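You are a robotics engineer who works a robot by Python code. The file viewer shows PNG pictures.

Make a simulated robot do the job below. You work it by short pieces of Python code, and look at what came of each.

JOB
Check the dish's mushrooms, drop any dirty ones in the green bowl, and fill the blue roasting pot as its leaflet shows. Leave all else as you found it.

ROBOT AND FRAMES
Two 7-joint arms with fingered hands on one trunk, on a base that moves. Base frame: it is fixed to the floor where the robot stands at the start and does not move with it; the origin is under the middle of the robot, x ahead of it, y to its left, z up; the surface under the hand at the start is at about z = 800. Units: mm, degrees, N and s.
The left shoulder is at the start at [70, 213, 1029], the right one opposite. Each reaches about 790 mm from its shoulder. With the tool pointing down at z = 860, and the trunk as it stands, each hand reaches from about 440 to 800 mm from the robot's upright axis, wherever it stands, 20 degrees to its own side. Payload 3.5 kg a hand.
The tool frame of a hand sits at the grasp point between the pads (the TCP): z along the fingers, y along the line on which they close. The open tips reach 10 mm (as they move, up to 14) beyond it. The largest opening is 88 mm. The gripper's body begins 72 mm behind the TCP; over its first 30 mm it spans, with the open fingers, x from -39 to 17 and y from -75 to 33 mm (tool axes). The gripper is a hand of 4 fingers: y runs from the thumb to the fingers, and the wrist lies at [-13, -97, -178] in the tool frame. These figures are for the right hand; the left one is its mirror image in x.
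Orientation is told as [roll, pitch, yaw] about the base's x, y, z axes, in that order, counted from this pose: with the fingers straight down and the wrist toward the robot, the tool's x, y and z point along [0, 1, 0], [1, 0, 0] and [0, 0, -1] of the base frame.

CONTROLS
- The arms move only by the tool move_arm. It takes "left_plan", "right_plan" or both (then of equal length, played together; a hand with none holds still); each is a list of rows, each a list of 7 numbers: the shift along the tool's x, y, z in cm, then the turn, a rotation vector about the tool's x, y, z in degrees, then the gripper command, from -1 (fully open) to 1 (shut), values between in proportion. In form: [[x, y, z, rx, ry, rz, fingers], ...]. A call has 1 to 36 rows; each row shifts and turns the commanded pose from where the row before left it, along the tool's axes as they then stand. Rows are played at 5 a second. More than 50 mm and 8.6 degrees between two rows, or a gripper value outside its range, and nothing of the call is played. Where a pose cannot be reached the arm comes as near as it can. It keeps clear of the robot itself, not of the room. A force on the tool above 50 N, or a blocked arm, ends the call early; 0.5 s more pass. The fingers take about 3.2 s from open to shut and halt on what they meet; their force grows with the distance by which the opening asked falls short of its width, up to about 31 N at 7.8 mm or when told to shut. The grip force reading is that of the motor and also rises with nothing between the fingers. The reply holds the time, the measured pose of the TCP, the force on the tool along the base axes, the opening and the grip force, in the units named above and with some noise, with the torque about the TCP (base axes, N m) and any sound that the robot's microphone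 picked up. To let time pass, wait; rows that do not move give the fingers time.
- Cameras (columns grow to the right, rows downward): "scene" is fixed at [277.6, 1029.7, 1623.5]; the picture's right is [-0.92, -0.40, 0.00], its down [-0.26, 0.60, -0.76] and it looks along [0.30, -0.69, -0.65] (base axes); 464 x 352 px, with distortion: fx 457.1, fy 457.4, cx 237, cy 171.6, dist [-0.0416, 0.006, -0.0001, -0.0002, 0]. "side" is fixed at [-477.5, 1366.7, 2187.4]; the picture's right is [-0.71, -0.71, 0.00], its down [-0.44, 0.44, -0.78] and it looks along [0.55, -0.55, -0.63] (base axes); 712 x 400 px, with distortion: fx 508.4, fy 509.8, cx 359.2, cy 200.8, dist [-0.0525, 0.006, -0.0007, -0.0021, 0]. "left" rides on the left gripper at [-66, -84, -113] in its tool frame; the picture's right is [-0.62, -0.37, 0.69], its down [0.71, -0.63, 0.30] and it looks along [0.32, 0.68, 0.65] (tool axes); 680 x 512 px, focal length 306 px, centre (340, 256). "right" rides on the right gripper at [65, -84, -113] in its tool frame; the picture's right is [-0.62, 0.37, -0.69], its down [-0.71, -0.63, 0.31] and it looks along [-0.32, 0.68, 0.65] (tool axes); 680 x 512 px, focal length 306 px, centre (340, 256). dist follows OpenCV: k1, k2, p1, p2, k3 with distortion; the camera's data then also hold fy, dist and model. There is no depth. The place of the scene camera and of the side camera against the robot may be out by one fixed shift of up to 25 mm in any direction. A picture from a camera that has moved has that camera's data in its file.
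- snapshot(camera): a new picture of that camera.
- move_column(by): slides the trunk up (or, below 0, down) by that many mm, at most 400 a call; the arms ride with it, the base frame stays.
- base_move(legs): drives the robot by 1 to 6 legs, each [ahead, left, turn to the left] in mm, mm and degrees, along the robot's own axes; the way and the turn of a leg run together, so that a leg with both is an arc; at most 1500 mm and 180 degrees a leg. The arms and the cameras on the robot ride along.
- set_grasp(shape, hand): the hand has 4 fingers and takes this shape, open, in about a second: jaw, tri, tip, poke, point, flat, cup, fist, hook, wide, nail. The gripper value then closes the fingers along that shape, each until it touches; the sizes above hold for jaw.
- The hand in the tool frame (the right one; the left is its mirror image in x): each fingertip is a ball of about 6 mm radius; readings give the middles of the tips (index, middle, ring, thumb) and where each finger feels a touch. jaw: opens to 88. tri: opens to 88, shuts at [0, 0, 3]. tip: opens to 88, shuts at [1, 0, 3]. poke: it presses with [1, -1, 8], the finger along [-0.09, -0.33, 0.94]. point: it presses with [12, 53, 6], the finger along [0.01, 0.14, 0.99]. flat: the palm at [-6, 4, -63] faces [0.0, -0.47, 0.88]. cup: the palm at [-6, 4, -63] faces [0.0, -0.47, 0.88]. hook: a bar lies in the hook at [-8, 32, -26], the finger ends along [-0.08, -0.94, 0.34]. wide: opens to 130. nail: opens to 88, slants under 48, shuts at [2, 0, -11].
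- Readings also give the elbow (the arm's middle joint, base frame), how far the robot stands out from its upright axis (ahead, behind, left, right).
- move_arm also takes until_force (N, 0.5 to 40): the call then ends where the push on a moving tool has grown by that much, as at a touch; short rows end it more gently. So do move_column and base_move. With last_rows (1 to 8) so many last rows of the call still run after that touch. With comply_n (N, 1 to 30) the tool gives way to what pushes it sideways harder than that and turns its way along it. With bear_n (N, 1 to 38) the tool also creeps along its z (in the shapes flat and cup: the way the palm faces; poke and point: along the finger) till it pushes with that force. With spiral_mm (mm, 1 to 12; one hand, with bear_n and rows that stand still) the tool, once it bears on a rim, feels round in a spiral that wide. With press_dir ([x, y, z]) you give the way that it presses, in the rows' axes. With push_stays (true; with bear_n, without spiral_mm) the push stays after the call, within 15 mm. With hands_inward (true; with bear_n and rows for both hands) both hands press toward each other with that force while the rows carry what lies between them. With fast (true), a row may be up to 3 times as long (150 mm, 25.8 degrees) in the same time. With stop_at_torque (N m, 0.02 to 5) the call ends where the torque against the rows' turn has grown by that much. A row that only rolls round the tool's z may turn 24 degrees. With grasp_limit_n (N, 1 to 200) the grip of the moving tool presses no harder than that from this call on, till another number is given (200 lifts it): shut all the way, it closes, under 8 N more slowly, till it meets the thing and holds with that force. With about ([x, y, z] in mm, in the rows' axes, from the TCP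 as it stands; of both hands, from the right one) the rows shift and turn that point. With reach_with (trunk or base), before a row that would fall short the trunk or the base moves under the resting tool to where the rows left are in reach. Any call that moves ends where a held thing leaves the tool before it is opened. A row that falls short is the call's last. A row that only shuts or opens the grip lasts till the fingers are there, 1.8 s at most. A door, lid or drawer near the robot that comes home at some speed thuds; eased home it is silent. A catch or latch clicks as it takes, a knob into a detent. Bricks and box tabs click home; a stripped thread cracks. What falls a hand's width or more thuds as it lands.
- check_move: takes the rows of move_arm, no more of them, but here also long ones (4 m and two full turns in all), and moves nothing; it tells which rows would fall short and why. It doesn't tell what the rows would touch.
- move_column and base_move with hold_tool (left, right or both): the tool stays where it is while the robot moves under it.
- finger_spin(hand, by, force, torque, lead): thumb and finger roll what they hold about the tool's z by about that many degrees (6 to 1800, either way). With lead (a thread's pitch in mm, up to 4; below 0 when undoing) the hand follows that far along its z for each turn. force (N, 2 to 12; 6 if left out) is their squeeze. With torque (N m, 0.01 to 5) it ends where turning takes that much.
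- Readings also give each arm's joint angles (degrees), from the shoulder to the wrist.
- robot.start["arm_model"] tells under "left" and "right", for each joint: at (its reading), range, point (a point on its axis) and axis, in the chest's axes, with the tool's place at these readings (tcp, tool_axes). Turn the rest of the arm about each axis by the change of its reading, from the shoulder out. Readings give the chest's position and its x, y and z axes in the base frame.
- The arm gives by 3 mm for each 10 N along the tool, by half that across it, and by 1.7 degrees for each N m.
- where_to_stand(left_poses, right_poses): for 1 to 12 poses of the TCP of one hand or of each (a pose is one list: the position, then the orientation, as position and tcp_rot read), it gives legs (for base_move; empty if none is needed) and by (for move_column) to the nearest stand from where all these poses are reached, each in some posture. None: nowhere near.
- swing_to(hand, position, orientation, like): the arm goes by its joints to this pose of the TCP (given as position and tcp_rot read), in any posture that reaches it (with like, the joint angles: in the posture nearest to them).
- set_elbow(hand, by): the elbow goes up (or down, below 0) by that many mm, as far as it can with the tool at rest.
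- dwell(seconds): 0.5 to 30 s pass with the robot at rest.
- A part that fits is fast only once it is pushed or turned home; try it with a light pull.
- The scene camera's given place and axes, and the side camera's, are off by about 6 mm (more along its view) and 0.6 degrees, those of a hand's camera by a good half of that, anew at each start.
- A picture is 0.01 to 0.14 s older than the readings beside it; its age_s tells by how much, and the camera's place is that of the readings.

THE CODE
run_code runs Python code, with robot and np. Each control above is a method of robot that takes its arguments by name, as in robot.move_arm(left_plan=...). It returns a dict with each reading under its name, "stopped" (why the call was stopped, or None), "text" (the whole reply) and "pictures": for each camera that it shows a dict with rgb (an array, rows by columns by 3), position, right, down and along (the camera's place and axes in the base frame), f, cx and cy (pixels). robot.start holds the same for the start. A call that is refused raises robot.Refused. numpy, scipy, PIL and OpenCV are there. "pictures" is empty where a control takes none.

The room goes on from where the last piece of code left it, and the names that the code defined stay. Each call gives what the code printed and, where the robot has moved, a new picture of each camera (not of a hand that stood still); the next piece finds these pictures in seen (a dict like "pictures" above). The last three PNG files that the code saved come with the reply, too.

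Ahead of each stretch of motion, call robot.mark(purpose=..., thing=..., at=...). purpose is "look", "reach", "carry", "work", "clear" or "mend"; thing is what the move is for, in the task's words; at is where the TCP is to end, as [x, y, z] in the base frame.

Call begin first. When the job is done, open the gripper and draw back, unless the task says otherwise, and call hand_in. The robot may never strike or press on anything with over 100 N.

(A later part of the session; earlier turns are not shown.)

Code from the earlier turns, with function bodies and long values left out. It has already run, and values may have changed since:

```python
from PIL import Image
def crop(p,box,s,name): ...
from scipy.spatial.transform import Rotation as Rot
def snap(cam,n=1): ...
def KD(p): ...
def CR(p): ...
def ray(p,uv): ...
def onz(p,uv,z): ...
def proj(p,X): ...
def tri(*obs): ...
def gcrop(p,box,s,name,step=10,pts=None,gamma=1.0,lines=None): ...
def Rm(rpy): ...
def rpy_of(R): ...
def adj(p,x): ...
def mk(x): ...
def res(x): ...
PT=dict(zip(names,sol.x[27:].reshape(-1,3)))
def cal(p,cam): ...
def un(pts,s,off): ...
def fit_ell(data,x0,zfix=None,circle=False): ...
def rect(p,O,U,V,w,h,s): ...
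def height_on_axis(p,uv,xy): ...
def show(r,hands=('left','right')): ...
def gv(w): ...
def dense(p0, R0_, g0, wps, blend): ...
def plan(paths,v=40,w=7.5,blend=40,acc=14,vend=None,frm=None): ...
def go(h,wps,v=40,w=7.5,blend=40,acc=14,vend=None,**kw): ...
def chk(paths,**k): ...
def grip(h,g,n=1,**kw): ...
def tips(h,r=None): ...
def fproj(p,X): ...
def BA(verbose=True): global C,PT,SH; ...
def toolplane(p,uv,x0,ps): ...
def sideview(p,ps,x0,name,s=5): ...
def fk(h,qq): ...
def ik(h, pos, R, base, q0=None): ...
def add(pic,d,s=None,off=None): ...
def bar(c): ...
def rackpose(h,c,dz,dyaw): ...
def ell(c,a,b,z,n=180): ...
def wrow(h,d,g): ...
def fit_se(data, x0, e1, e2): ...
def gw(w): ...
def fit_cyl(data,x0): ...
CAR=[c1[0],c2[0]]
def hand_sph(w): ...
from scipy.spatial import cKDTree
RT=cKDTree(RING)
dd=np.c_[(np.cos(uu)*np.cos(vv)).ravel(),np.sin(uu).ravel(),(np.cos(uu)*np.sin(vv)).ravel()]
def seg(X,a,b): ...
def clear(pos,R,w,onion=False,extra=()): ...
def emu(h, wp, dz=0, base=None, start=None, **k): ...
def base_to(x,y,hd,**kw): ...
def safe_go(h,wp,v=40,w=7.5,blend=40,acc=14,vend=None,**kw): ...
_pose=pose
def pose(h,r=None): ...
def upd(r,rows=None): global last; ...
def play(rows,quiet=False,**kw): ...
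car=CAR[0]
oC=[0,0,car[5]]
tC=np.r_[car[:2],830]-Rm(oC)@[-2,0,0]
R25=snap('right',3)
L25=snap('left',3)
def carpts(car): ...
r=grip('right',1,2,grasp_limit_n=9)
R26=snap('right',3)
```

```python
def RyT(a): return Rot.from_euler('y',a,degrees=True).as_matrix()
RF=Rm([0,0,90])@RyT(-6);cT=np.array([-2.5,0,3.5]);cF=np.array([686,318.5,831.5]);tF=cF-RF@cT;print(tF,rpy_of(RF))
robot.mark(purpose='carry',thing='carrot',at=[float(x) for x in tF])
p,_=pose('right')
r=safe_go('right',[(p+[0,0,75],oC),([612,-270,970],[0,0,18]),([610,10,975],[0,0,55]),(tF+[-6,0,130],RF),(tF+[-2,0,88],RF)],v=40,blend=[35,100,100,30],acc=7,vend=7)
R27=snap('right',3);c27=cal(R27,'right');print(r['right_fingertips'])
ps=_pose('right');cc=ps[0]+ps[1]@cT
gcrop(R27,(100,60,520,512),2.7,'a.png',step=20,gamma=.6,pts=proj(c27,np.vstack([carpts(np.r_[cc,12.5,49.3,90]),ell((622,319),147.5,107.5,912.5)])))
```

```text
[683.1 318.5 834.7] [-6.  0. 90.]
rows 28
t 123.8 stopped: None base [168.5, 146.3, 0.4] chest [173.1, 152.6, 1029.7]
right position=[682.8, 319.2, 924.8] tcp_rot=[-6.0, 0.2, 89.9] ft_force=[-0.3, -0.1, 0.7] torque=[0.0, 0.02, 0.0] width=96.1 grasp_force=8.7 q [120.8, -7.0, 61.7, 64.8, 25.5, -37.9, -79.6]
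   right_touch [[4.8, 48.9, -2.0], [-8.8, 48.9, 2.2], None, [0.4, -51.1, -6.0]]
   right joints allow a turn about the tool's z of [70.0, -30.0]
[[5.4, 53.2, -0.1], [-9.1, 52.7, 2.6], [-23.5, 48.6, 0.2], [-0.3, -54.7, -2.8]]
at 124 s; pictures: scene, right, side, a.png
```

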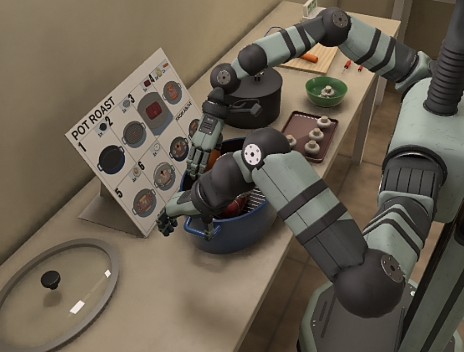

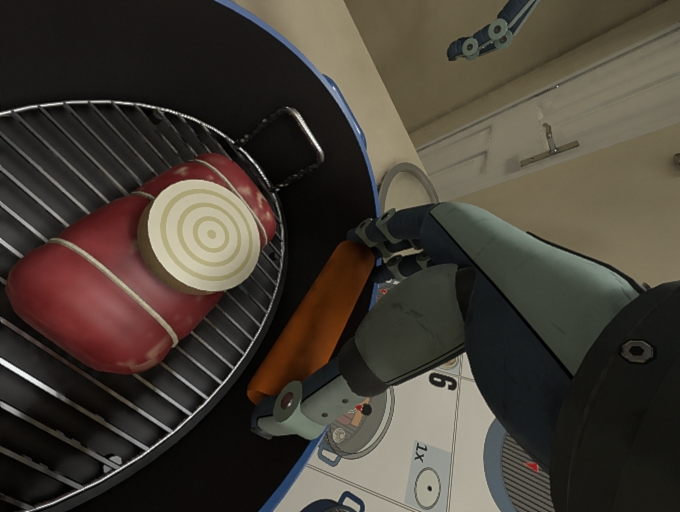

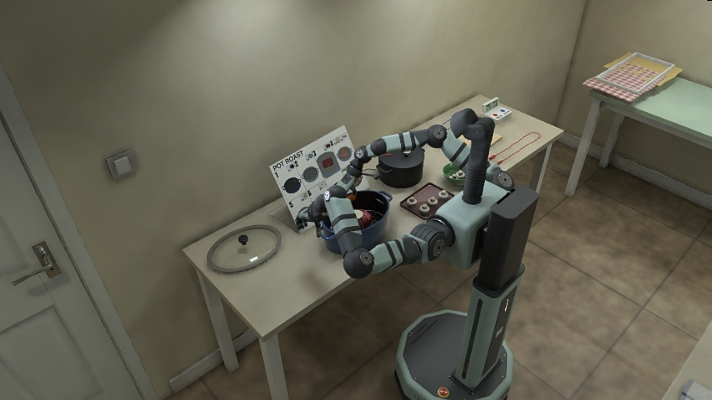

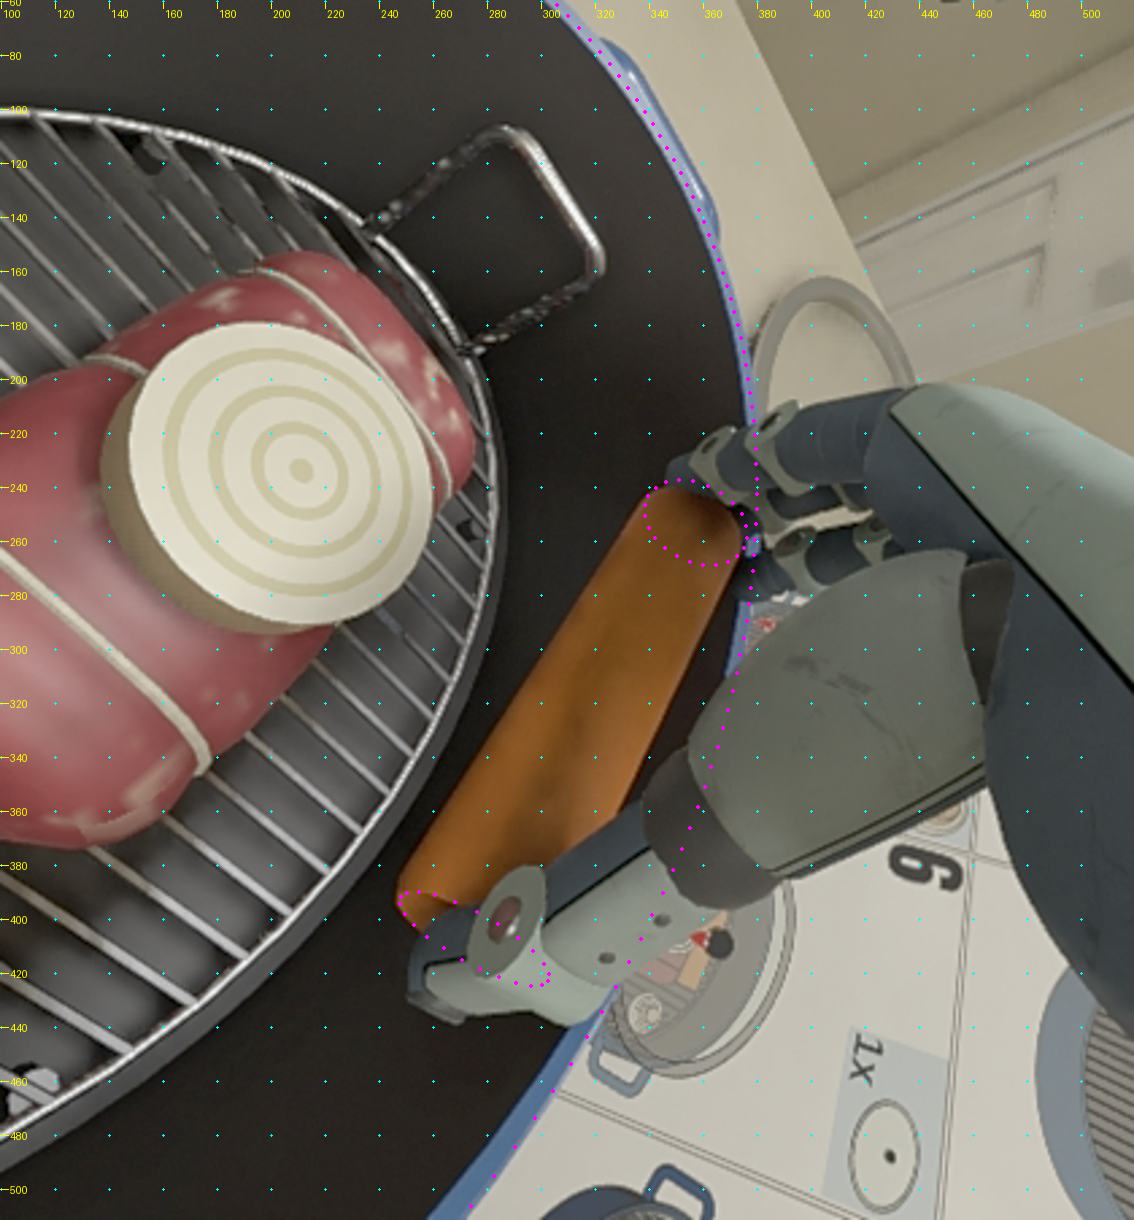

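```python
print('onion',onz(c27,(211.3,233.6),893))
tF2=tF+[-1,0,0]
r=safe_go('right',[(tF2+[0,0,7],RF)],v=14,acc=6,vend=4)
if np.linalg.norm(r['right_ft_force'])<3: r=go('right',[(tF2+[0,0,-6],RF)],v=2,until_force=2)
```

```text
onion [623.2 319.8 893. ]
rows 9
t 126.6 stopped: None base [168.5, 146.3, 0.4] chest [173.2, 152.5, 1029.5]
right position=[682.9, 318.7, 841.8] tcp_rot=[-5.9, 0.2, 89.9] ft_force=[-0.7, -0.8, 0.3] torque=[0.02, -0.01, -0.02] width=96.1 grasp_force=9.0 q [111.7, -6.9, 59.8, 67.6, 23.7, -28.7, -83.6]
   right_touch [[4.7, 48.5, -2.0], [-9.0, 48.8, 1.5], None, [0.0, -51.3, -5.9]]
   right joints allow a turn about the tool's z of [90.0, -40.0]
rows 7
t 128.4 stopped: stopped in row 7 (right hand): the force on the tool changed by as much as was asked; the commanded pose now lies on the row's line, as far along as the tool got base [168.5, 146.3, 0.4] chest [173.0, 152.5, 1029.5]
right position=[682.4, 318.4, 835.2] tcp_rot=[-6.1, -0.4, 89.8] ft_force=[-0.4, 0.2, 0.8] torque=[-0.04, 0.02, -0.03] width=96.4 grasp_force=9.5 q [110.9, -6.4, 59.4, 68.4, 22.8, -27.4, -83.8]
   right_touch [[4.6, 49.0, -1.9], [-8.1, 49.0, 2.5], None, [0.1, -51.6, -5.9]]
   right joints allow a turn about the tool's z of [90.0, -40.0]
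   stopped in row 7 (right hand) the force on the tool changed by as much as was asked; the commanded pose now lies on the row's line, as far along as the tool got
at 128 s; pictures: scene, right, side
```

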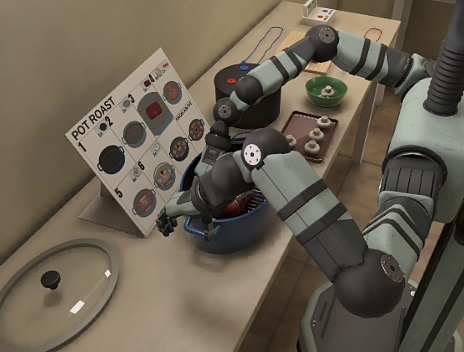

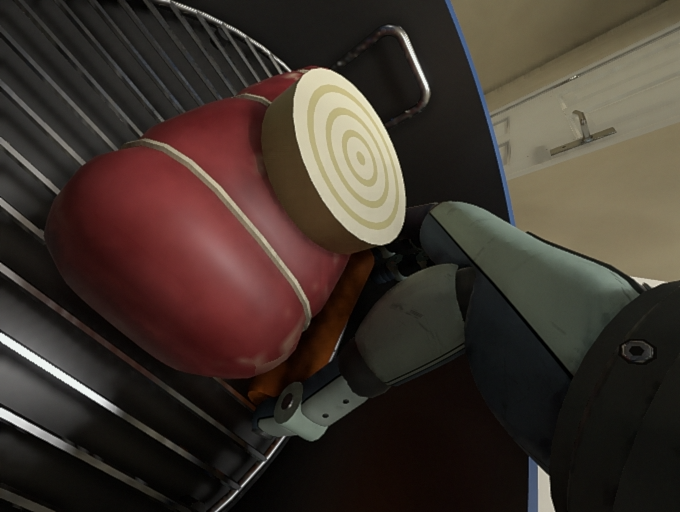

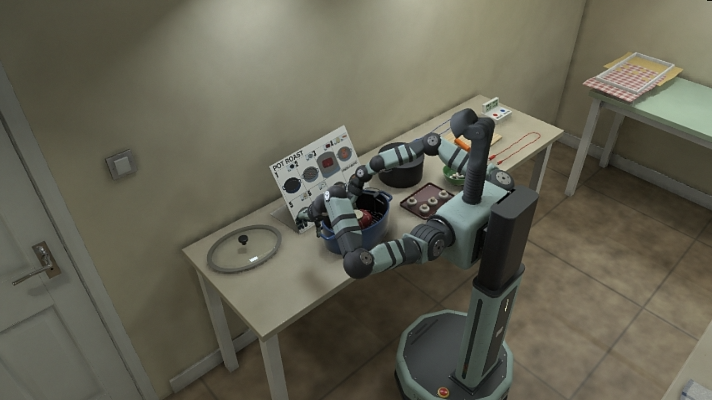

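```python
robot.mark(purpose='clear',thing='carrot',at=[680,318,960])
r=play({'right':[[0,0,0,0,0,0,gw(w)] for w in(102,111)]})
car=CAR[1];oC=[0,0,car[5]];tC=np.r_[car[:2],830]-Rm(oC)@[-2,0,0]
robot.mark(purpose='reach',thing='second carrot',at=[float(x) for x in tC])
p,_=pose('right')
r=safe_go('right',[(p+[-3,0,135],RF,gw(111)),([605,0,972],[0,0,50],gw(112)),([608,-270,955],[0,0,10],gw(114)),(tC+[0,0,70],oC,gw(118)),(tC+[0,0,20],oC,gw(118))],v=44,blend=[30,100,100,35],acc=7,vend=8)
R28=snap('right',3);L28=snap('left',3)
gcrop(R28,(200,180,440,480),4,'a.png',step=20,pts=proj(cal(R28,'right'),carpts(car)))
gcrop(L28,(440,0,680,260),4,'b.png',step=20,gamma=.7)
```

```text
rows 2
t 130.1 stopped: None base [168.5, 146.3, 0.4] chest [173.1, 152.5, 1029.5]
right position=[682.7, 318.9, 835.5] tcp_rot=[-6.1, -0.4, 89.8] ft_force=[-0.8, -0.5, 0.6] torque=[0.0, -0.01, -0.02] width=111.7 grasp_force=0.1 q [110.9, -6.6, 59.4, 68.1, 22.9, -27.6, -83.8]
   left_mean force [-0.06, 0.24, 0.15]
   right_mean force [0.07, 0.02, 0.03]
   right joints allow a turn about the tool's z of [90.0, -40.0]
rows 29
t 137.0 stopped: None base [168.5, 146.3, 0.4] chest [172.4, 149.8, 1030.1]
right position=[687.5, -480.9, 851.6] tcp_rot=[-0.1, 0.0, -14.9] ft_force=[0.5, 0.3, 0.2] torque=[-0.04, 0.02, -0.03] width=119.2 grasp_force=0.0 q [128.1, 68.6, 39.1, 53.9, 46.6, -17.9, -81.8]
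   right joints allow a turn about the tool's z of [70.0, -30.0]
at 137 s; pictures: scene, right, side, a.png, b.png
```

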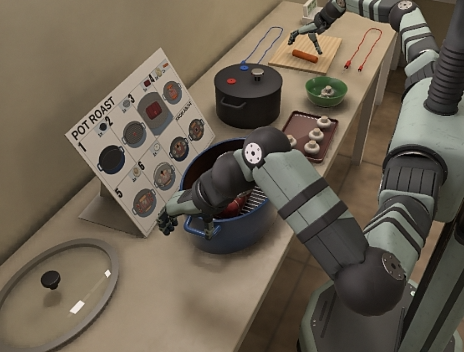

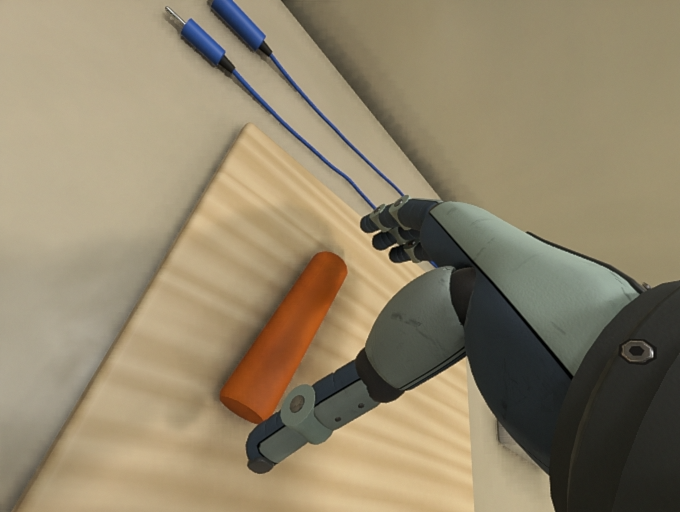

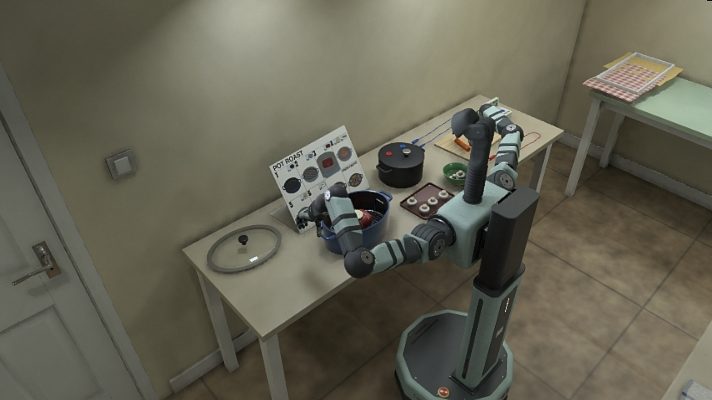

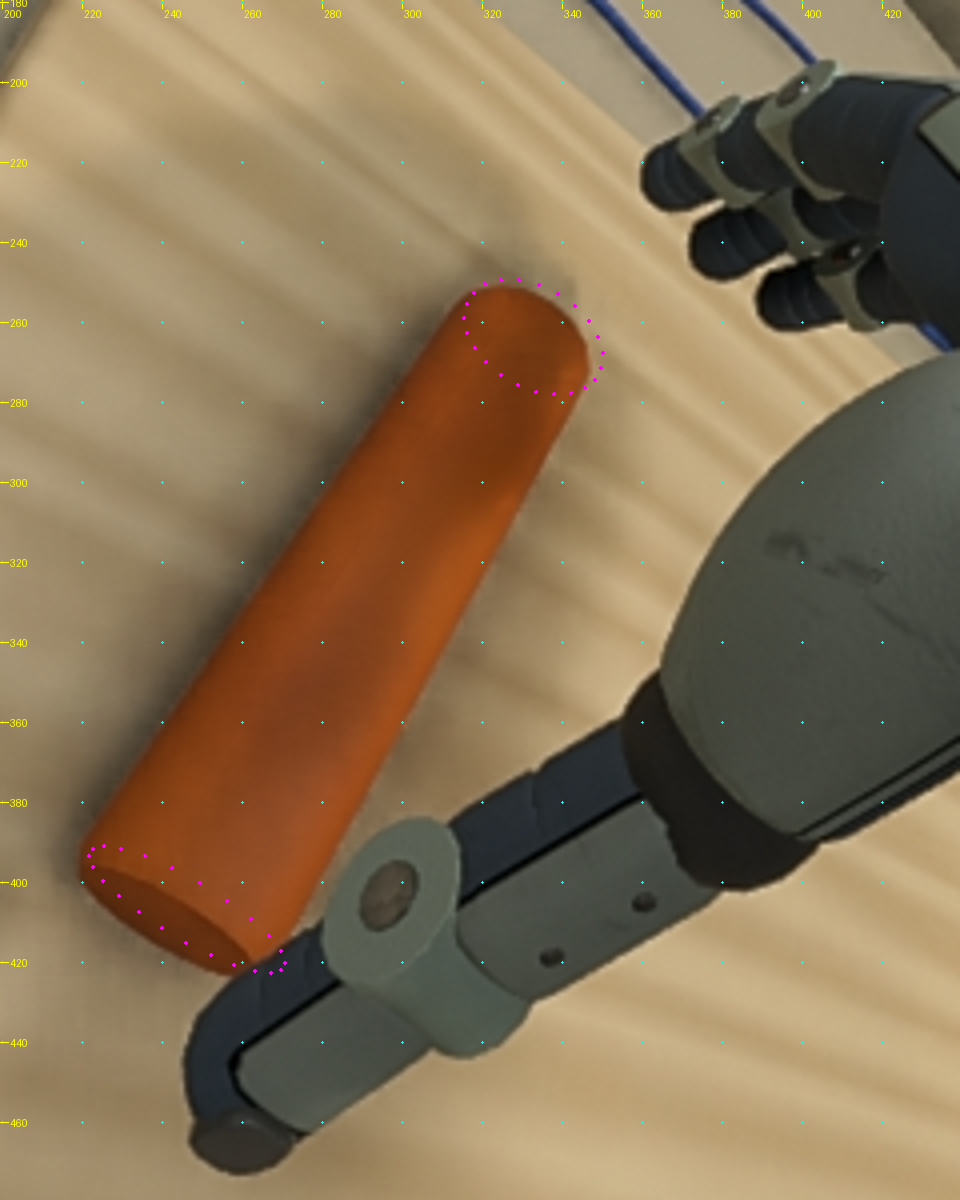

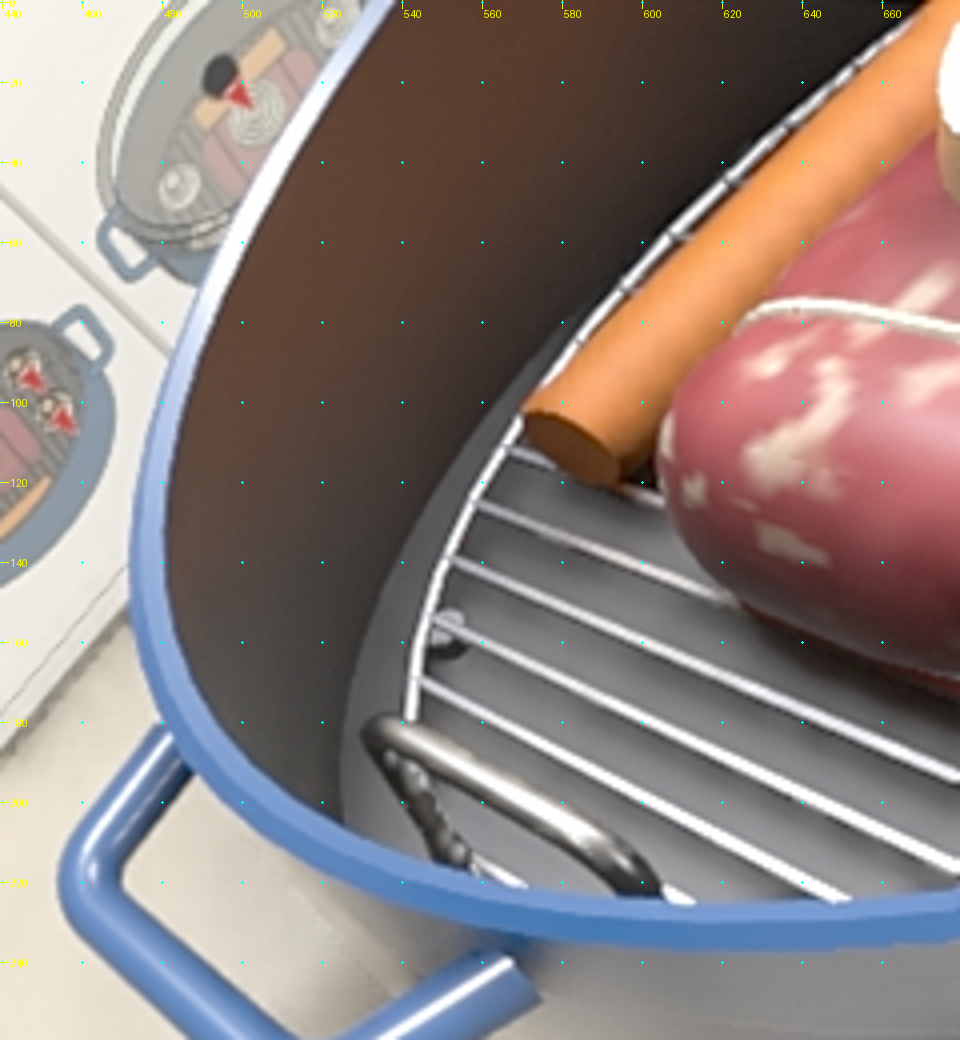

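```python
print('carrot end',onz(cal(L28,'left'),un([(572,448)],4,(440,0))[0],831.5))
r=go('right',[(tC+[-1.5,0.8,-1.5],oC,gw(114))],v=10,acc=6,vend=4)
r=grip('right',1,2,grasp_limit_n=9);print(r['right_fingertips'])
R29=snap('right',3);ps=_pose('right');print(ps[1].T@(car[:3]-ps[0]))
gcrop(R29,(200,180,440,480),4,'a.png',step=20,pts=proj(cal(R29,'right'),carpts(car)))
```

```text
carrot end [689.  366.2 831.5]
rows 5
t 138.2 stopped: None base [168.5, 146.3, 0.4] chest [172.4, 149.8, 1030.1]
right position=[682.9, -481.7, 828.7] tcp_rot=[0.0, 0.0, -14.9] ft_force=[0.4, 0.8, 0.1] torque=[-0.03, -0.02, 0.03] width=114.9 grasp_force=0.0 q [126.1, 70.5, 39.0, 56.3, 43.7, -16.4, -80.8]
   right joints allow a turn about the tool's z of [70.0, -40.0]
rows 2
t 140.0 stopped: None base [168.5, 146.3, 0.4] chest [172.0, 150.2, 1030.1]
right position=[682.8, -481.1, 829.6] tcp_rot=[0.0, 0.1, -15.5] ft_force=[-1.1, -0.1, 2.4] torque=[0.04, 0.13, 0.0] width=95.6 grasp_force=9.4 q [126.1, 70.4, 39.1, 56.4, 43.9, -16.0, -80.3]
   left_mean force [0.02, -0.14, -0.03]
   right_mean force [-0.32, 0.09, 1.0]
   right_touch [[5.1, 50.6, -4.7], [-9.2, 50.0, 2.6], None, [1.2, -50.1, -6.4]]
   right joints allow a turn about the tool's z of [70.0, -40.0]
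[[5.0, 55.4, -1.2], [-8.3, 53.5, 1.4], [-22.0, 47.7, -0.8], [0.6, -54.6, -0.9]]
[-1.8  0.4  3.2]
at 140 s; pictures: scene, right, side, a.png
```

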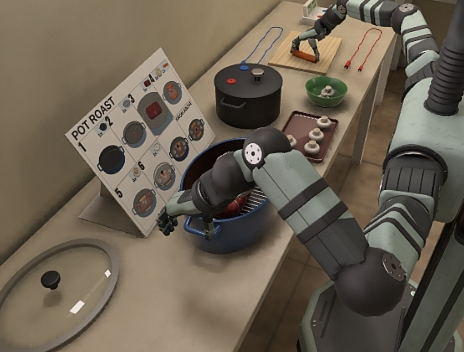

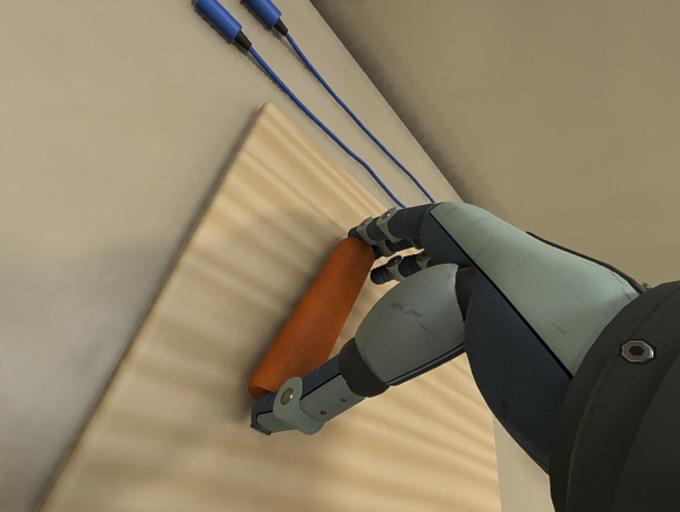

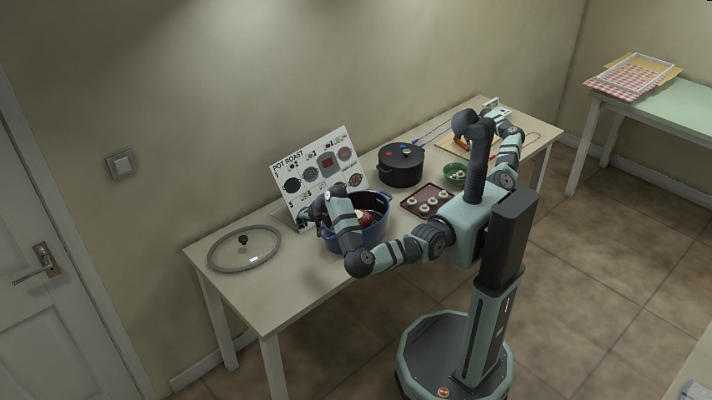

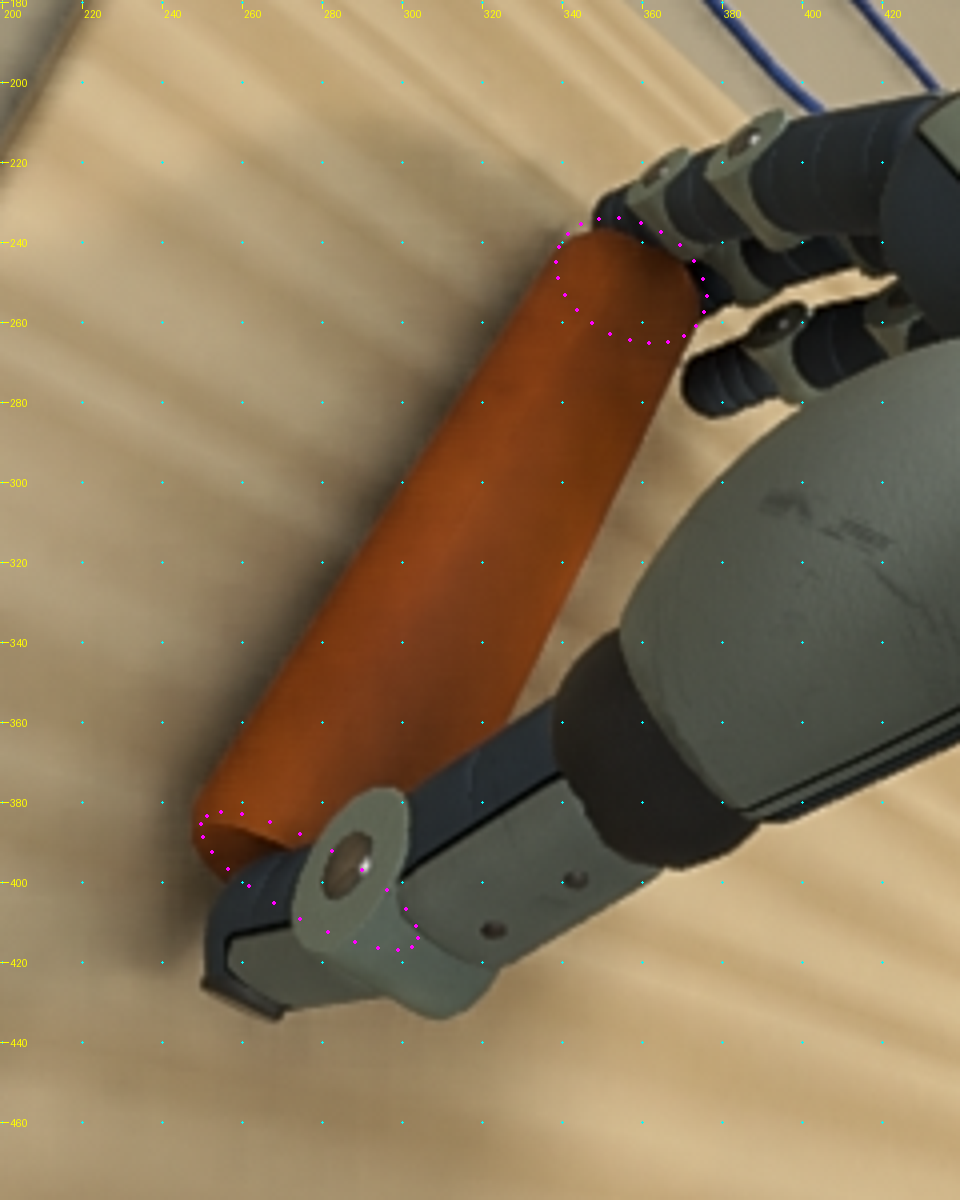

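```python
RN=Rm([0,0,90])@RyT(-5);cN=np.array([555,318.5,831.5]);tN=cN-RN@[-1.5,0,3.2];print(tN)
robot.mark(purpose='carry',thing='second carrot',at=[float(x) for x in tN])
p,_=pose('right')
r=safe_go('right',[(p+[0,0,75],oC),([612,-270,965],[0,0,12]),([595,10,972],[0,0,52]),(tN+[0,0,130],RN),(tN+[0,0,88],RN)],v=40,blend=[35,100,100,30],acc=7,vend=7)
R30=snap('right',3)
if r['right_grasp_force']>5 and not r['stopped'] and np.linalg.norm(np.array(r['right_position'])-tN-[0,0,88])<4:
    r=safe_go('right',[(tN+[0,0,7],RN)],v=14,acc=6,vend=4)
    if np.linalg.norm(r['right_ft_force'])<3: r=go('right',[(tN+[0,0,-6],RN)],v=2,until_force=2)
gcrop(R30,(0,0,680,512),1.5,'a.png',step=0,gamma=.7)
```

```text
[553.2 318.5 834.6]
rows 29
t 146.9 stopped: None base [168.5, 146.3, 0.4] chest [171.2, 153.0, 1031.0]
right position=[554.0, 318.7, 920.9] tcp_rot=[-4.8, 0.2, 89.7] ft_force=[-0.2, -0.1, -0.4] torque=[-0.02, 0.01, 0.05] width=97.5 grasp_force=8.7 q [127.9, 1.1, 71.1, 98.5, 28.1, -18.8, -64.9]
   right_touch [[5.3, 49.0, -4.5], [-8.7, 48.7, 1.7], None, [1.5, -50.9, -6.4]]
   right joints allow a turn about the tool's z of [60.0, -60.0]
rows 9
t 149.0 stopped: None base [168.5, 146.3, 0.4] chest [173.0, 152.6, 1029.4]
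right position=[552.1, 318.9, 839.2] tcp_rot=[-5.2, 0.1, 90.2] ft_force=[-0.5, 0.1, -1.0] torque=[0.01, 0.0, 0.04] width=94.3 grasp_force=9.2 q [119.4, -1.2, 65.4, 101.0, 24.5, -8.2, -69.2]
   right_touch [[5.5, 49.4, -3.4], [-8.6, 49.7, 1.7], None, [1.3, -51.1, -5.7]]
   right joints allow a turn about the tool's z of [60.0, -60.0]
rows 7
t 150.6 stopped: stopped in row 6 (right hand): the force on the tool changed by as much as was asked; the commanded pose now lies on the row's line, as far along as the tool got base [168.5, 146.3, 0.4] chest [173.1, 152.4, 1029.3]
right position=[555.4, 319.9, 835.2] tcp_rot=[-5.2, 0.0, 90.2] ft_force=[0.1, -0.1, -0.3] torque=[-0.01, -0.01, 0.01] width=94.6 grasp_force=8.9 q [118.7, -1.6, 64.8, 100.5, 24.0, -7.9, -69.7]
   right_touch [[5.1, 49.1, -3.4], [-9.3, 49.0, 2.1], None, [1.1, -50.4, -5.9]]
   right joints allow a turn about the tool's z of [60.0, -60.0]
   stopped in row 6 (right hand) the force on the tool changed by as much as was asked; the commanded pose now lies on the row's line, as far along as the tool got
at 151 s; pictures: scene, right, side, a.png
```

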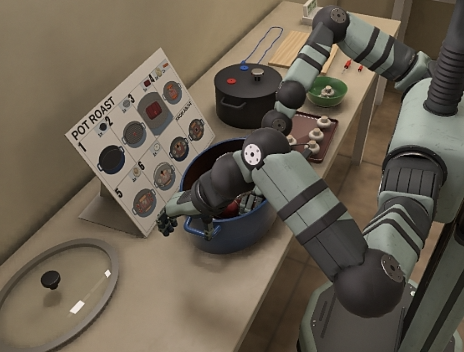

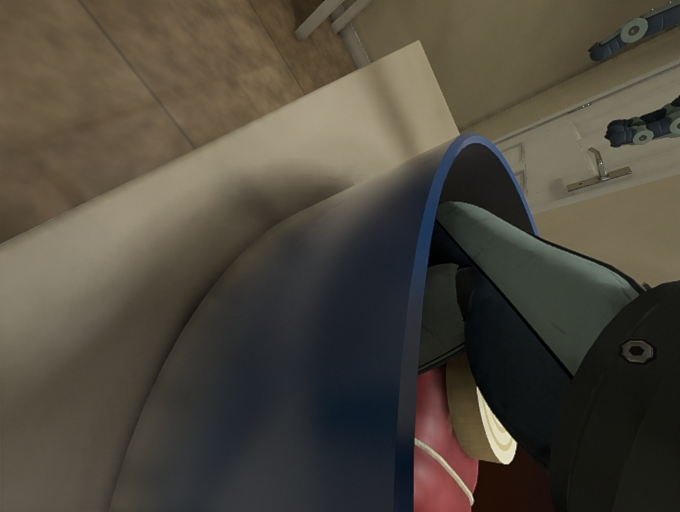

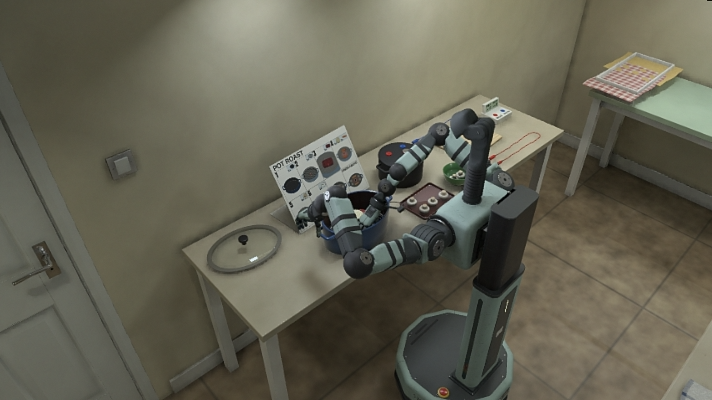

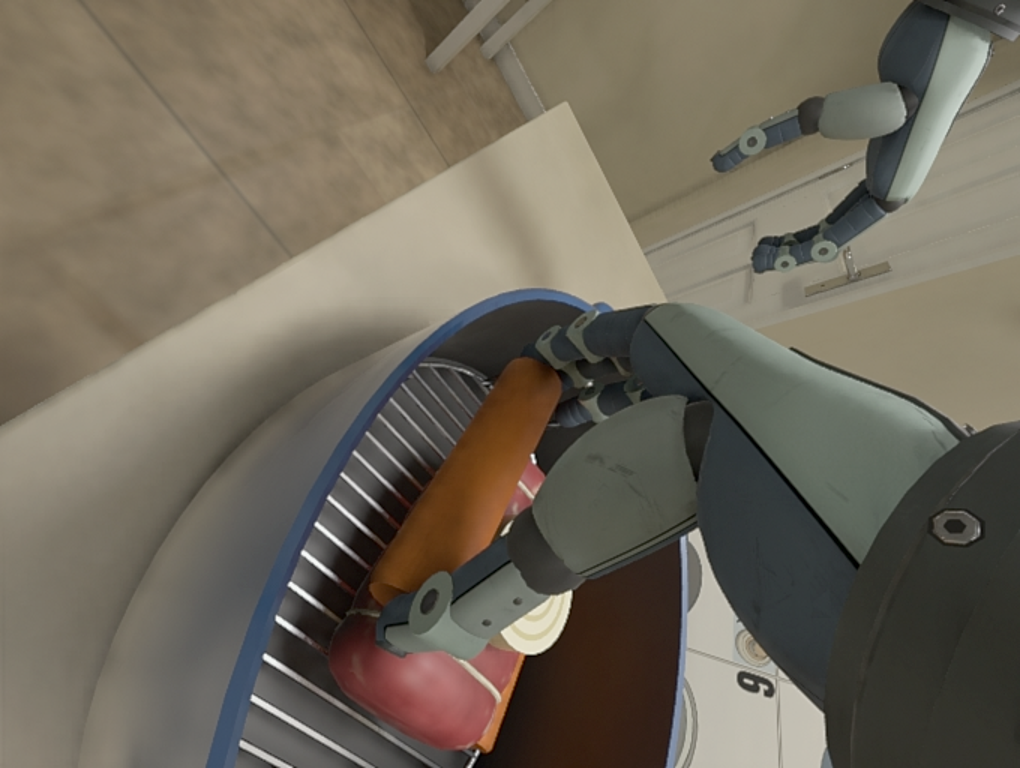

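```python
robot.mark(purpose='clear',thing='second carrot',at=[553,318,960])
r=play({'right':[[0,0,0,0,0,0,gw(w)] for w in(102,111)]})
F=((np.abs(dd[:,0])**3.5+np.abs(dd[:,2])**3.5)**(5.3/3.5)+np.abs(dd[:,1])**5.3)**(1/5.3);MEATP=dd/F[:,None]*[36.5,65,30.7];MEATC=np.array([623.3,318.6,849.7]);MT=cKDTree(MEATP+MEATC)
TG={'FL':(653.5,415.5),'NL':(590.5,415.5),'FR':(653.5,222.5),'NR':(590.5,222.5)}
H10,H28=hand_sph(11),hand_sph(27)
def mclear(k,R,dz=0):
    p=np.r_[TG[k],849.5+dz]-R@[-2,-1,3];a=clear(p,R,H10,True);b=clear(p,R,H28,True);a.pop('rack');b.pop('rack')
    return min(min(a.values()),min(b.values())+2),a,b
for k in TG:
    print(k,[(y,mclear(k,Rm([0,0,y]))[0]) for y in range(-180,180,15)])
```

```text
rows 2
t 152.2 stopped: None base [168.5, 146.3, 0.4] chest [173.1, 152.5, 1029.4]
right position=[555.4, 319.9, 835.2] tcp_rot=[-5.2, 0.1, 90.2] ft_force=[0.5, -0.2, 0.3] torque=[-0.01, 0.02, -0.02] width=112.6 grasp_force=0.1 q [118.7, -1.6, 64.8, 100.5, 24.0, -7.9, -69.7]
   left_mean force [-0.1, -0.09, -0.08]
   right_mean force [0.18, -0.07, -0.17]
   right joints allow a turn about the tool's z of [60.0, -60.0]
FL [(-180, -1.8), (-165, 0.7), (-150, -2.4000000000000004), (-135, -4.0), (-120, -4.1), (-105, -3.5999999999999996), (-90, -4.5), (-75, -7.4), (-60, -7.4), (-45, -3.6), (-30, 1.2), (-15, 4.0), (0, -1.1), (15, -4.6), (30, -7.6), (45, -7.800000000000001), (60, -7.699999999999999), (75, -8.3), (90, -8.5), (105, -7.9), (120, -7.6), (135, -6.0), (150, -8.5), (165, -7.2)]
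NL [(-180, -7.9), (-165, -7.4), (-150, -4.1), (-135, -1.1), (-120, -5.2), (-105, -7.4), (-90, -8.3), (-75, -2.6), (-60, -3.8), (-45, -4.6), (-30, -4.7), (-15, -1.0), (0, 2.7), (15, 4.9), (30, -1.0), (45, -5.7), (60, -8.1), (75, -6.8), (90, -7.8), (105, -7.2), (120, -7.7), (135, -7.4), (150, -8.1), (165, -8.6)]
FR [(-180, 2.7), (-165, 7.4), (-150, 2.0), (-135, -3.0999999999999996), (-120, -7.4), (-105, -6.1), (-90, -5.9), (-75, -8.5), (-60, -7.199999999999999), (-45, -7.5), (-30, -7.9), (-15, -8.5), (0, -7.8), (15, -7.5), (30, -4.1), (45, -0.8), (60, -2.7), (75, -5.8), (90, -2.7), (105, -3.4000000000000004), (120, -4.6), (135, -7.9), (150, -7.1), (165, -1.7999999999999998)]
NR [(-180, -1.1), (-165, -4.6), (-150, -7.5), (-135, -7.4), (-120, -8.2), (-105, -8.2), (-90, -8.7), (-75, -7.6), (-60, -6.6), (-45, -9.1), (-30, -7.8), (-15, -4.9), (0, 1.0), (15, 0.7), (30, -2.3), (45, -3.9000000000000004), (60, -4.1), (75, -4.0), (90, -4.2), (105, -7.6), (120, -4.4), (135, -1.0), (150, 4.0), (165, 4.1)]
at 152 s; pictures: scene, right, side
```

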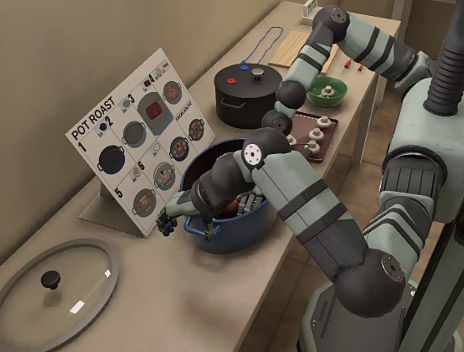

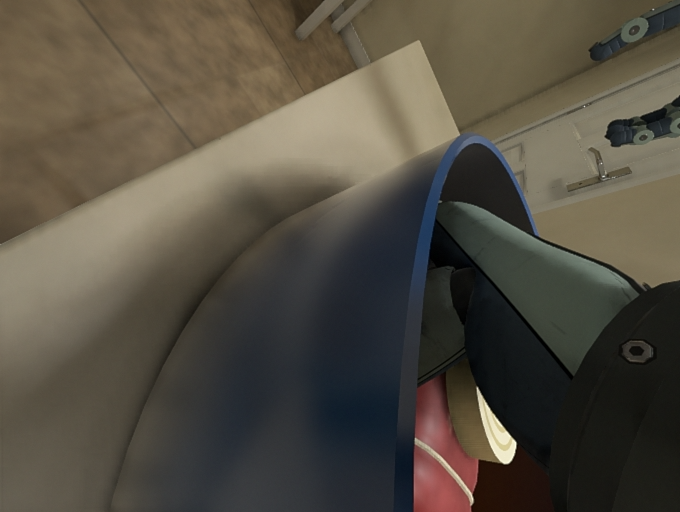

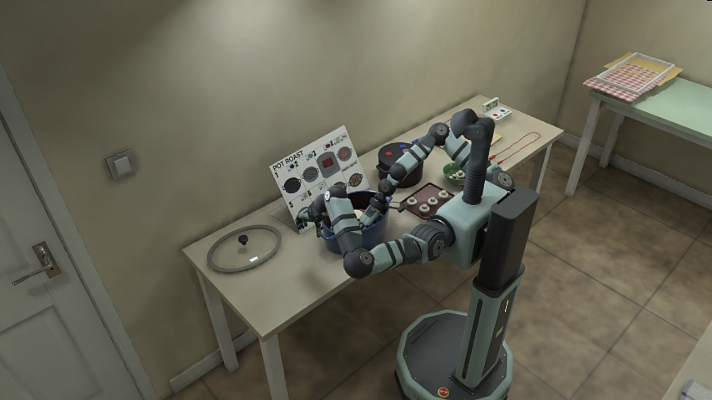

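```python
from scipy.optimize import minimize
def mcl(k,x,detail=False):
    R=Rm(x[:3]);p=np.r_[np.array(TG[k])+x[3:5],850]-R@[-2,-1,3];a=clear2(p,R,H10);b=clear2(p,R,H28)
    if detail: return p,clear(p,R,H10,True),clear(p,R,H28,True)
    return min(a,b+2)
def clear2(pos,R,S):
    X=pos+S[:,:3]@R.T
    d=RT.query(X[:,:2])[0];w=np.hypot(d,np.maximum(X[:,2]-911,0))-3
    m=MT.query(X)[0];h=np.min([seg(X,a,b) for y in(190,445) for a,b in[((595,y,817),(595,y,887)),((642,y,817),(642,y,887)),((595,y,887),(642,y,887))]],0)-3
    q=np.c_[np.linalg.norm(X[:,:2]-MEATC[:2],axis=1)-28,np.abs(X[:,2]-887)-6.5];o=np.minimum(q.max(1),0)+np.linalg.norm(np.maximum(q,0),axis=1)-4
    return float((np.minimum.reduce([w,m,h,o])-S[:,3]).min())
for k in TG:
    for y0 in(-20,15,45,85,120):
        f=lambda x:-mcl(k,x)+.02*(x[0]**2+x[1]**2)+.12*(x[3]**2+x[4]**2)
        x0=np.array([0,0,y0,0,0.]);s=minimize(f,x0,method='Nelder-Mead',options=dict(initial_simplex=np.vstack([x0,x0+np.diag([6,6,8,2,2])]),maxfev=300))
        print(k,y0,s.x,round(mcl(k,s.x),1))
```

```text
FL -20 [  3.8  -2.3 -17.6  -0.5   0.8] 7.4
FL 15 [  4.3  -2.  -18.1  -0.2   0.8] 7.4
FL 45 [-0.6  0.5 54.4 -0.2 -0.3] -6.9
FL 85 [-0.7 -3.8 89.9  0.7  0.1] -7.2
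FL 120 [ -0.5   0.1 117.1  -0.   -0.4] -6.6
NL -20 [ 5.7 -1.4 13.4 -0.1  1. ] 8.8
NL 15 [ 5.3 -1.7 13.7 -0.5  0.8] 8.6
NL 45 [ 5.6 -1.5 13.4 -0.2  1. ] 8.7
NL 85 [ 0.2 -2.9 83.1 -0.1 -0.8] -4.3
NL 120 [ -0.9  -5.1 110.1   0.1  -0.1] -4.8
FR -20 [ -1.7  -2.3 -16.1  -0.7   1.1] -7.0
FR 15 [-8.9  0.  40.4 -1.7  1.6] 9.5
FR 45 [-8.   2.4 44.6  0.4  2.1] 9.0
FR 85 [ 5.1  0.9 83.2  1.9 -0.8] 0.6
FR 120 [  1.2   2.7 119.    0.2   0.2] -3.6
NR -20 [-4.1  5.3  9.   2.3  1.4] 10.1
NR 15 [-3.6  5.7  9.   1.9  1.6] 10.0
NR 45 [-4.5  5.3  9.1  2.2  1.3] 10.0
NR 85 [-0.6  0.4 87.2 -0.6 -1.8] -2.5
NR 120 [  3.6  -2.3 158.9  -0.1  -1.3] 7.9
at 152 s; pictures: none, as the robot has not moved
```

```python
SOL={'FL':[3.8,-2.3,-17.6,-.5,.8],'NL':[5.5,-1.5,13.5,-.2,1],'FR':[-8.5,1,42,-.7,1.8],'NR':[-4,5.4,9,2.2,1.4]}
PL={}
for k,x in SOL.items():
    x=np.array(x);p,a,b=mcl(k,x,True);PL[k]=p;print(k,p,a,b,[round(clear2(p+[0,0,dz],Rm(x[:3]),H28),1) for dz in range(0,80,10)])
MU={k:np.r_[PT[k][:2],841] for k in('M1','M4','M5','M6')}
order=[('M1','FL'),('M4','NL'),('M6','FR'),('M5','NR')]
for B,dz in[((90,420,0),0),((150,420,0),0),((150,380,0),0),((150,420,0),80),((110,370,0),0)]:
    print(B,dz)
    for pair in(order[:2],order[2:]):
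        wp=[(np.array([555,320,965])+[B[0]-168,B[1]-146,0],[0,0,90])] if pair[0][0]=='M1' else [(np.array([555,320,965])+[B[0]-168,B[1]-146,0],[0,0,90]),(PL['NL']+[0,0,110],SOL['NL'][:3])]
        for m,k in pair:
            o=SOL[k][:3];op=o[:2]+[0]
            w2=wp+[(MU[m]+[0,0,110],op),(MU[m],op),(MU[m]+[0,0,125],op),(PL[k]+[0,0,120],o),(PL[k],o)]
            emu('right',w2,dz,B)
```

```text
FL [654.4 417.7 853.2] {'wall': 9.1, 'meat': 7.4, 'handle': 7.3, 'rack': 24.1, 'onion': 38.5} {'wall': 5.3, 'meat': 10.6, 'handle': 6.5, 'rack': 23.8, 'onion': 38.5} [5.3, 5.3, 5.3, 5.3, 7.0, 9.0, 11.8, 15.7]
NL [590.8 418.4 853.2] {'wall': 9.0, 'meat': 8.7, 'handle': 8.7, 'rack': 24.3, 'onion': 35.8} {'wall': 6.9, 'meat': 10.6, 'handle': 7.0, 'rack': 24.2, 'onion': 35.8} [6.9, 6.1, 6.0, 6.7, 8.3, 11.6, 14.5, 17.1]
FR [652.  226.8 852.7] {'wall': 9.1, 'meat': 9.5, 'handle': 9.4, 'rack': 23.5, 'onion': 38.7} {'wall': 7.2, 'meat': 10.5, 'handle': 7.6, 'rack': 23.3, 'onion': 38.7} [7.2, 7.2, 7.2, 7.3, 7.5, 7.8, 9.5, 14.1]
NR [593.6 226.3 852.7] {'wall': 10.7, 'meat': 10.2, 'handle': 10.1, 'rack': 23.2, 'onion': 42.0} {'wall': 8.1, 'meat': 9.1, 'handle': 11.0, 'rack': 22.4, 'onion': 42.0} [8.1, 8.1, 8.6, 7.8, 8.2, 12.5, 15.6, 18.7]
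(90, 420, 0) 0
23 every row is in reach
23 right hand would fall short: row 14, 15 (row 14: joint 5 at its end (1 is at the shoulder); short by 4.0 mm and 0.0 degrees; another posture of the arm reaches the last pose; with reach_with the robot looks for a place from which the rows are in reach)
28 right hand would fall short: row 16, 17, 18, 19, 20, 21 (row 16: joint 1, 5 at its end (1 is at the shoulder); short by 20.0 mm and 1.0 degrees; another posture of the arm reaches the last pose; with reach_with the robot looks for a place from which the rows are in reach)
25 right hand would fall short: row 16, 18 (row 16: joint 1, 5 at its end (1 is at the shoulder); short by 10.0 mm and 0.0 degrees; another posture of the arm reaches the last pose; with reach_with the robot looks for a place from which the rows are in reach)
(150, 420, 0) 0
23 every row is in reach
23 right hand would fall short: row 10, 11, 12, 13, 14, 15, 16 (row 10: joint 1, 5 at its end (1 is at the shoulder); short by 4.0 mm and 1.0 degrees; another posture of the arm reaches the last pose; with reach_with the robot looks for a place from which the rows are in reach)
28 right hand would fall short: row 14, 15, 16, 17, 18, 19, 20, 21, 22 (row 14: joint 1, 5 at its end (1 is at the shoulder); short by 16.0 mm and 1.0 degrees; another posture of the arm reaches the last pose; with reach_with the robot looks for a place from which the rows are in reach)
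25 right hand would fall short: row 14, 15, 16, 17, 18, 19, 20 (row 14: joint 1, 5 at its end (1 is at the shoulder); short by 28.0 mm and 1.0 degrees; another posture of the arm reaches the last pose; with reach_with the robot looks for a place from which the rows are in reach)
(150, 380, 0) 0
23 every row is in reach
23 right hand would fall short: row 11, 12, 13, 14, 15 (row 11: joint 1, 4, 5 at its end (1 is at the shoulder); short by 48.0 mm and 8.0 degrees; another posture of the arm reaches the last pose; with reach_with the robot looks for a place from which the rows are in reach)
28 right hand would fall short: row 15, 16, 17, 18, 19, 20, 21, 22 (row 15: joint 1, 5 at its end (1 is at the shoulder); short by 45.0 mm and 2.0 degrees; another posture of the arm reaches the last pose; with reach_with the robot looks for a place from which the rows are in reach)
25 right hand would fall short: row 15, 16, 17, 18, 19, 20 (row 15: joint 1, 5 at its end (1 is at the shoulder); short by 58.0 mm and 2.0 degrees; another posture of the arm reaches the last pose; with reach_with the robot looks for a place from which the rows are in reach)
(150, 420, 0) 80
22 every row is in reach
22 right hand would fall short: row 6, 7, 8, 9, 10, 16, 17, 18 (row 6: joint 4 at its end (1 is at the shoulder); short by 9.0 mm and 2.0 degrees; another posture of the arm reaches the last pose; with reach_with the robot looks for a place from which the rows are in reach)
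27 every row is in reach
24 right hand would fall short: row 13, 14, 15, 16, 17, 18, 19 (row 13: joint 1, 5 at its end (1 is at the shoulder); short by 9.0 mm and 0.0 degrees; another posture of the arm reaches the last pose; with reach_with the robot looks for a place from which the rows are in reach)
(110, 370, 0) 0
23 every row is in reach
23 every row is in reach
28 right hand would fall short: row 16, 17, 18, 19, 20, 21 (row 16: joint 1, 5 at its end (1 is at the shoulder); short by 36.0 mm and 1.0 degrees; another posture of the arm reaches the last pose; with reach_with the robot looks for a place from which the rows are in reach)
25 right hand would fall short: row 16, 17, 18, 19 (row 16: joint 1, 5 at its end (1 is at the shoulder); short by 33.0 mm and 1.0 degrees; another posture of the arm reaches the last pose; with reach_with the robot looks for a place from which the rows are in reach)
at 152 s; pictures: scene, side
```

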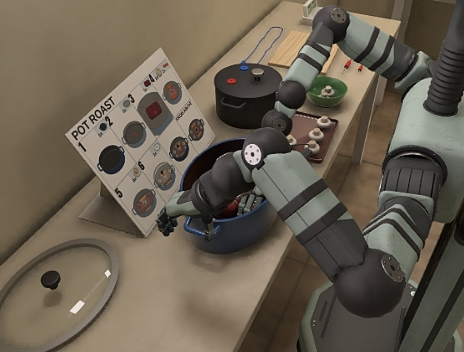

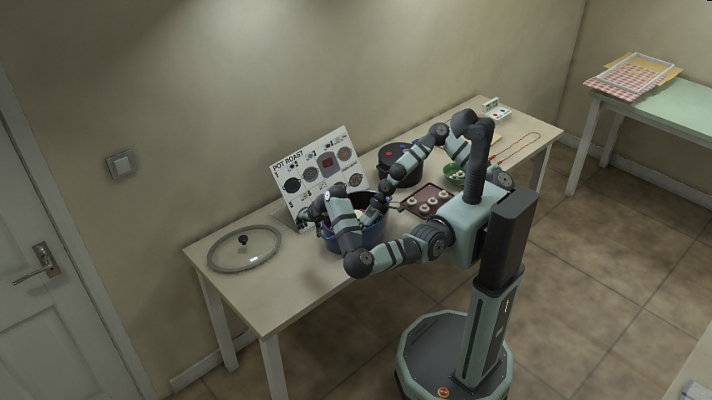

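```python
for B,dz in[((30,380,0),0),((50,350,0),0),((30,320,0),0)]:
    print(B,dz)
    for pair in(order[:2],order[2:]):
        wp=[(np.array([570,170,965])+[B[0]-168,B[1]-146,0],[0,0,30])]
        for m,k in pair:
            o=SOL[k][:3];op=o
            w2=wp+[(MU[m]+[0,0,100],op),(MU[m],op),(MU[m]+[0,0,110],op),(PL[k]+[0,0,120],o),(PL[k],o)]
            emu('right',w2,dz,B)
```

```text
(30, 380, 0) 0
23 every row is in reach
23 every row is in reach
24 every row is in reach
22 every row is in reach
(50, 350, 0) 0
23 every row is in reach
22 every row is in reach
24 every row is in reach
21 every row is in reach
(30, 320, 0) 0
22 right hand would fall short: row 20, 21, 22 (row 20: the arm would meet the robot's body; short by 42.0 mm and 0.0 degrees; another posture of the arm reaches the last pose; with reach_with the robot looks for a place from which the rows are in reach)
22 every row is in reach
23 every row is in reach
21 every row is in reach
at 152 s; pictures: scene, side
```

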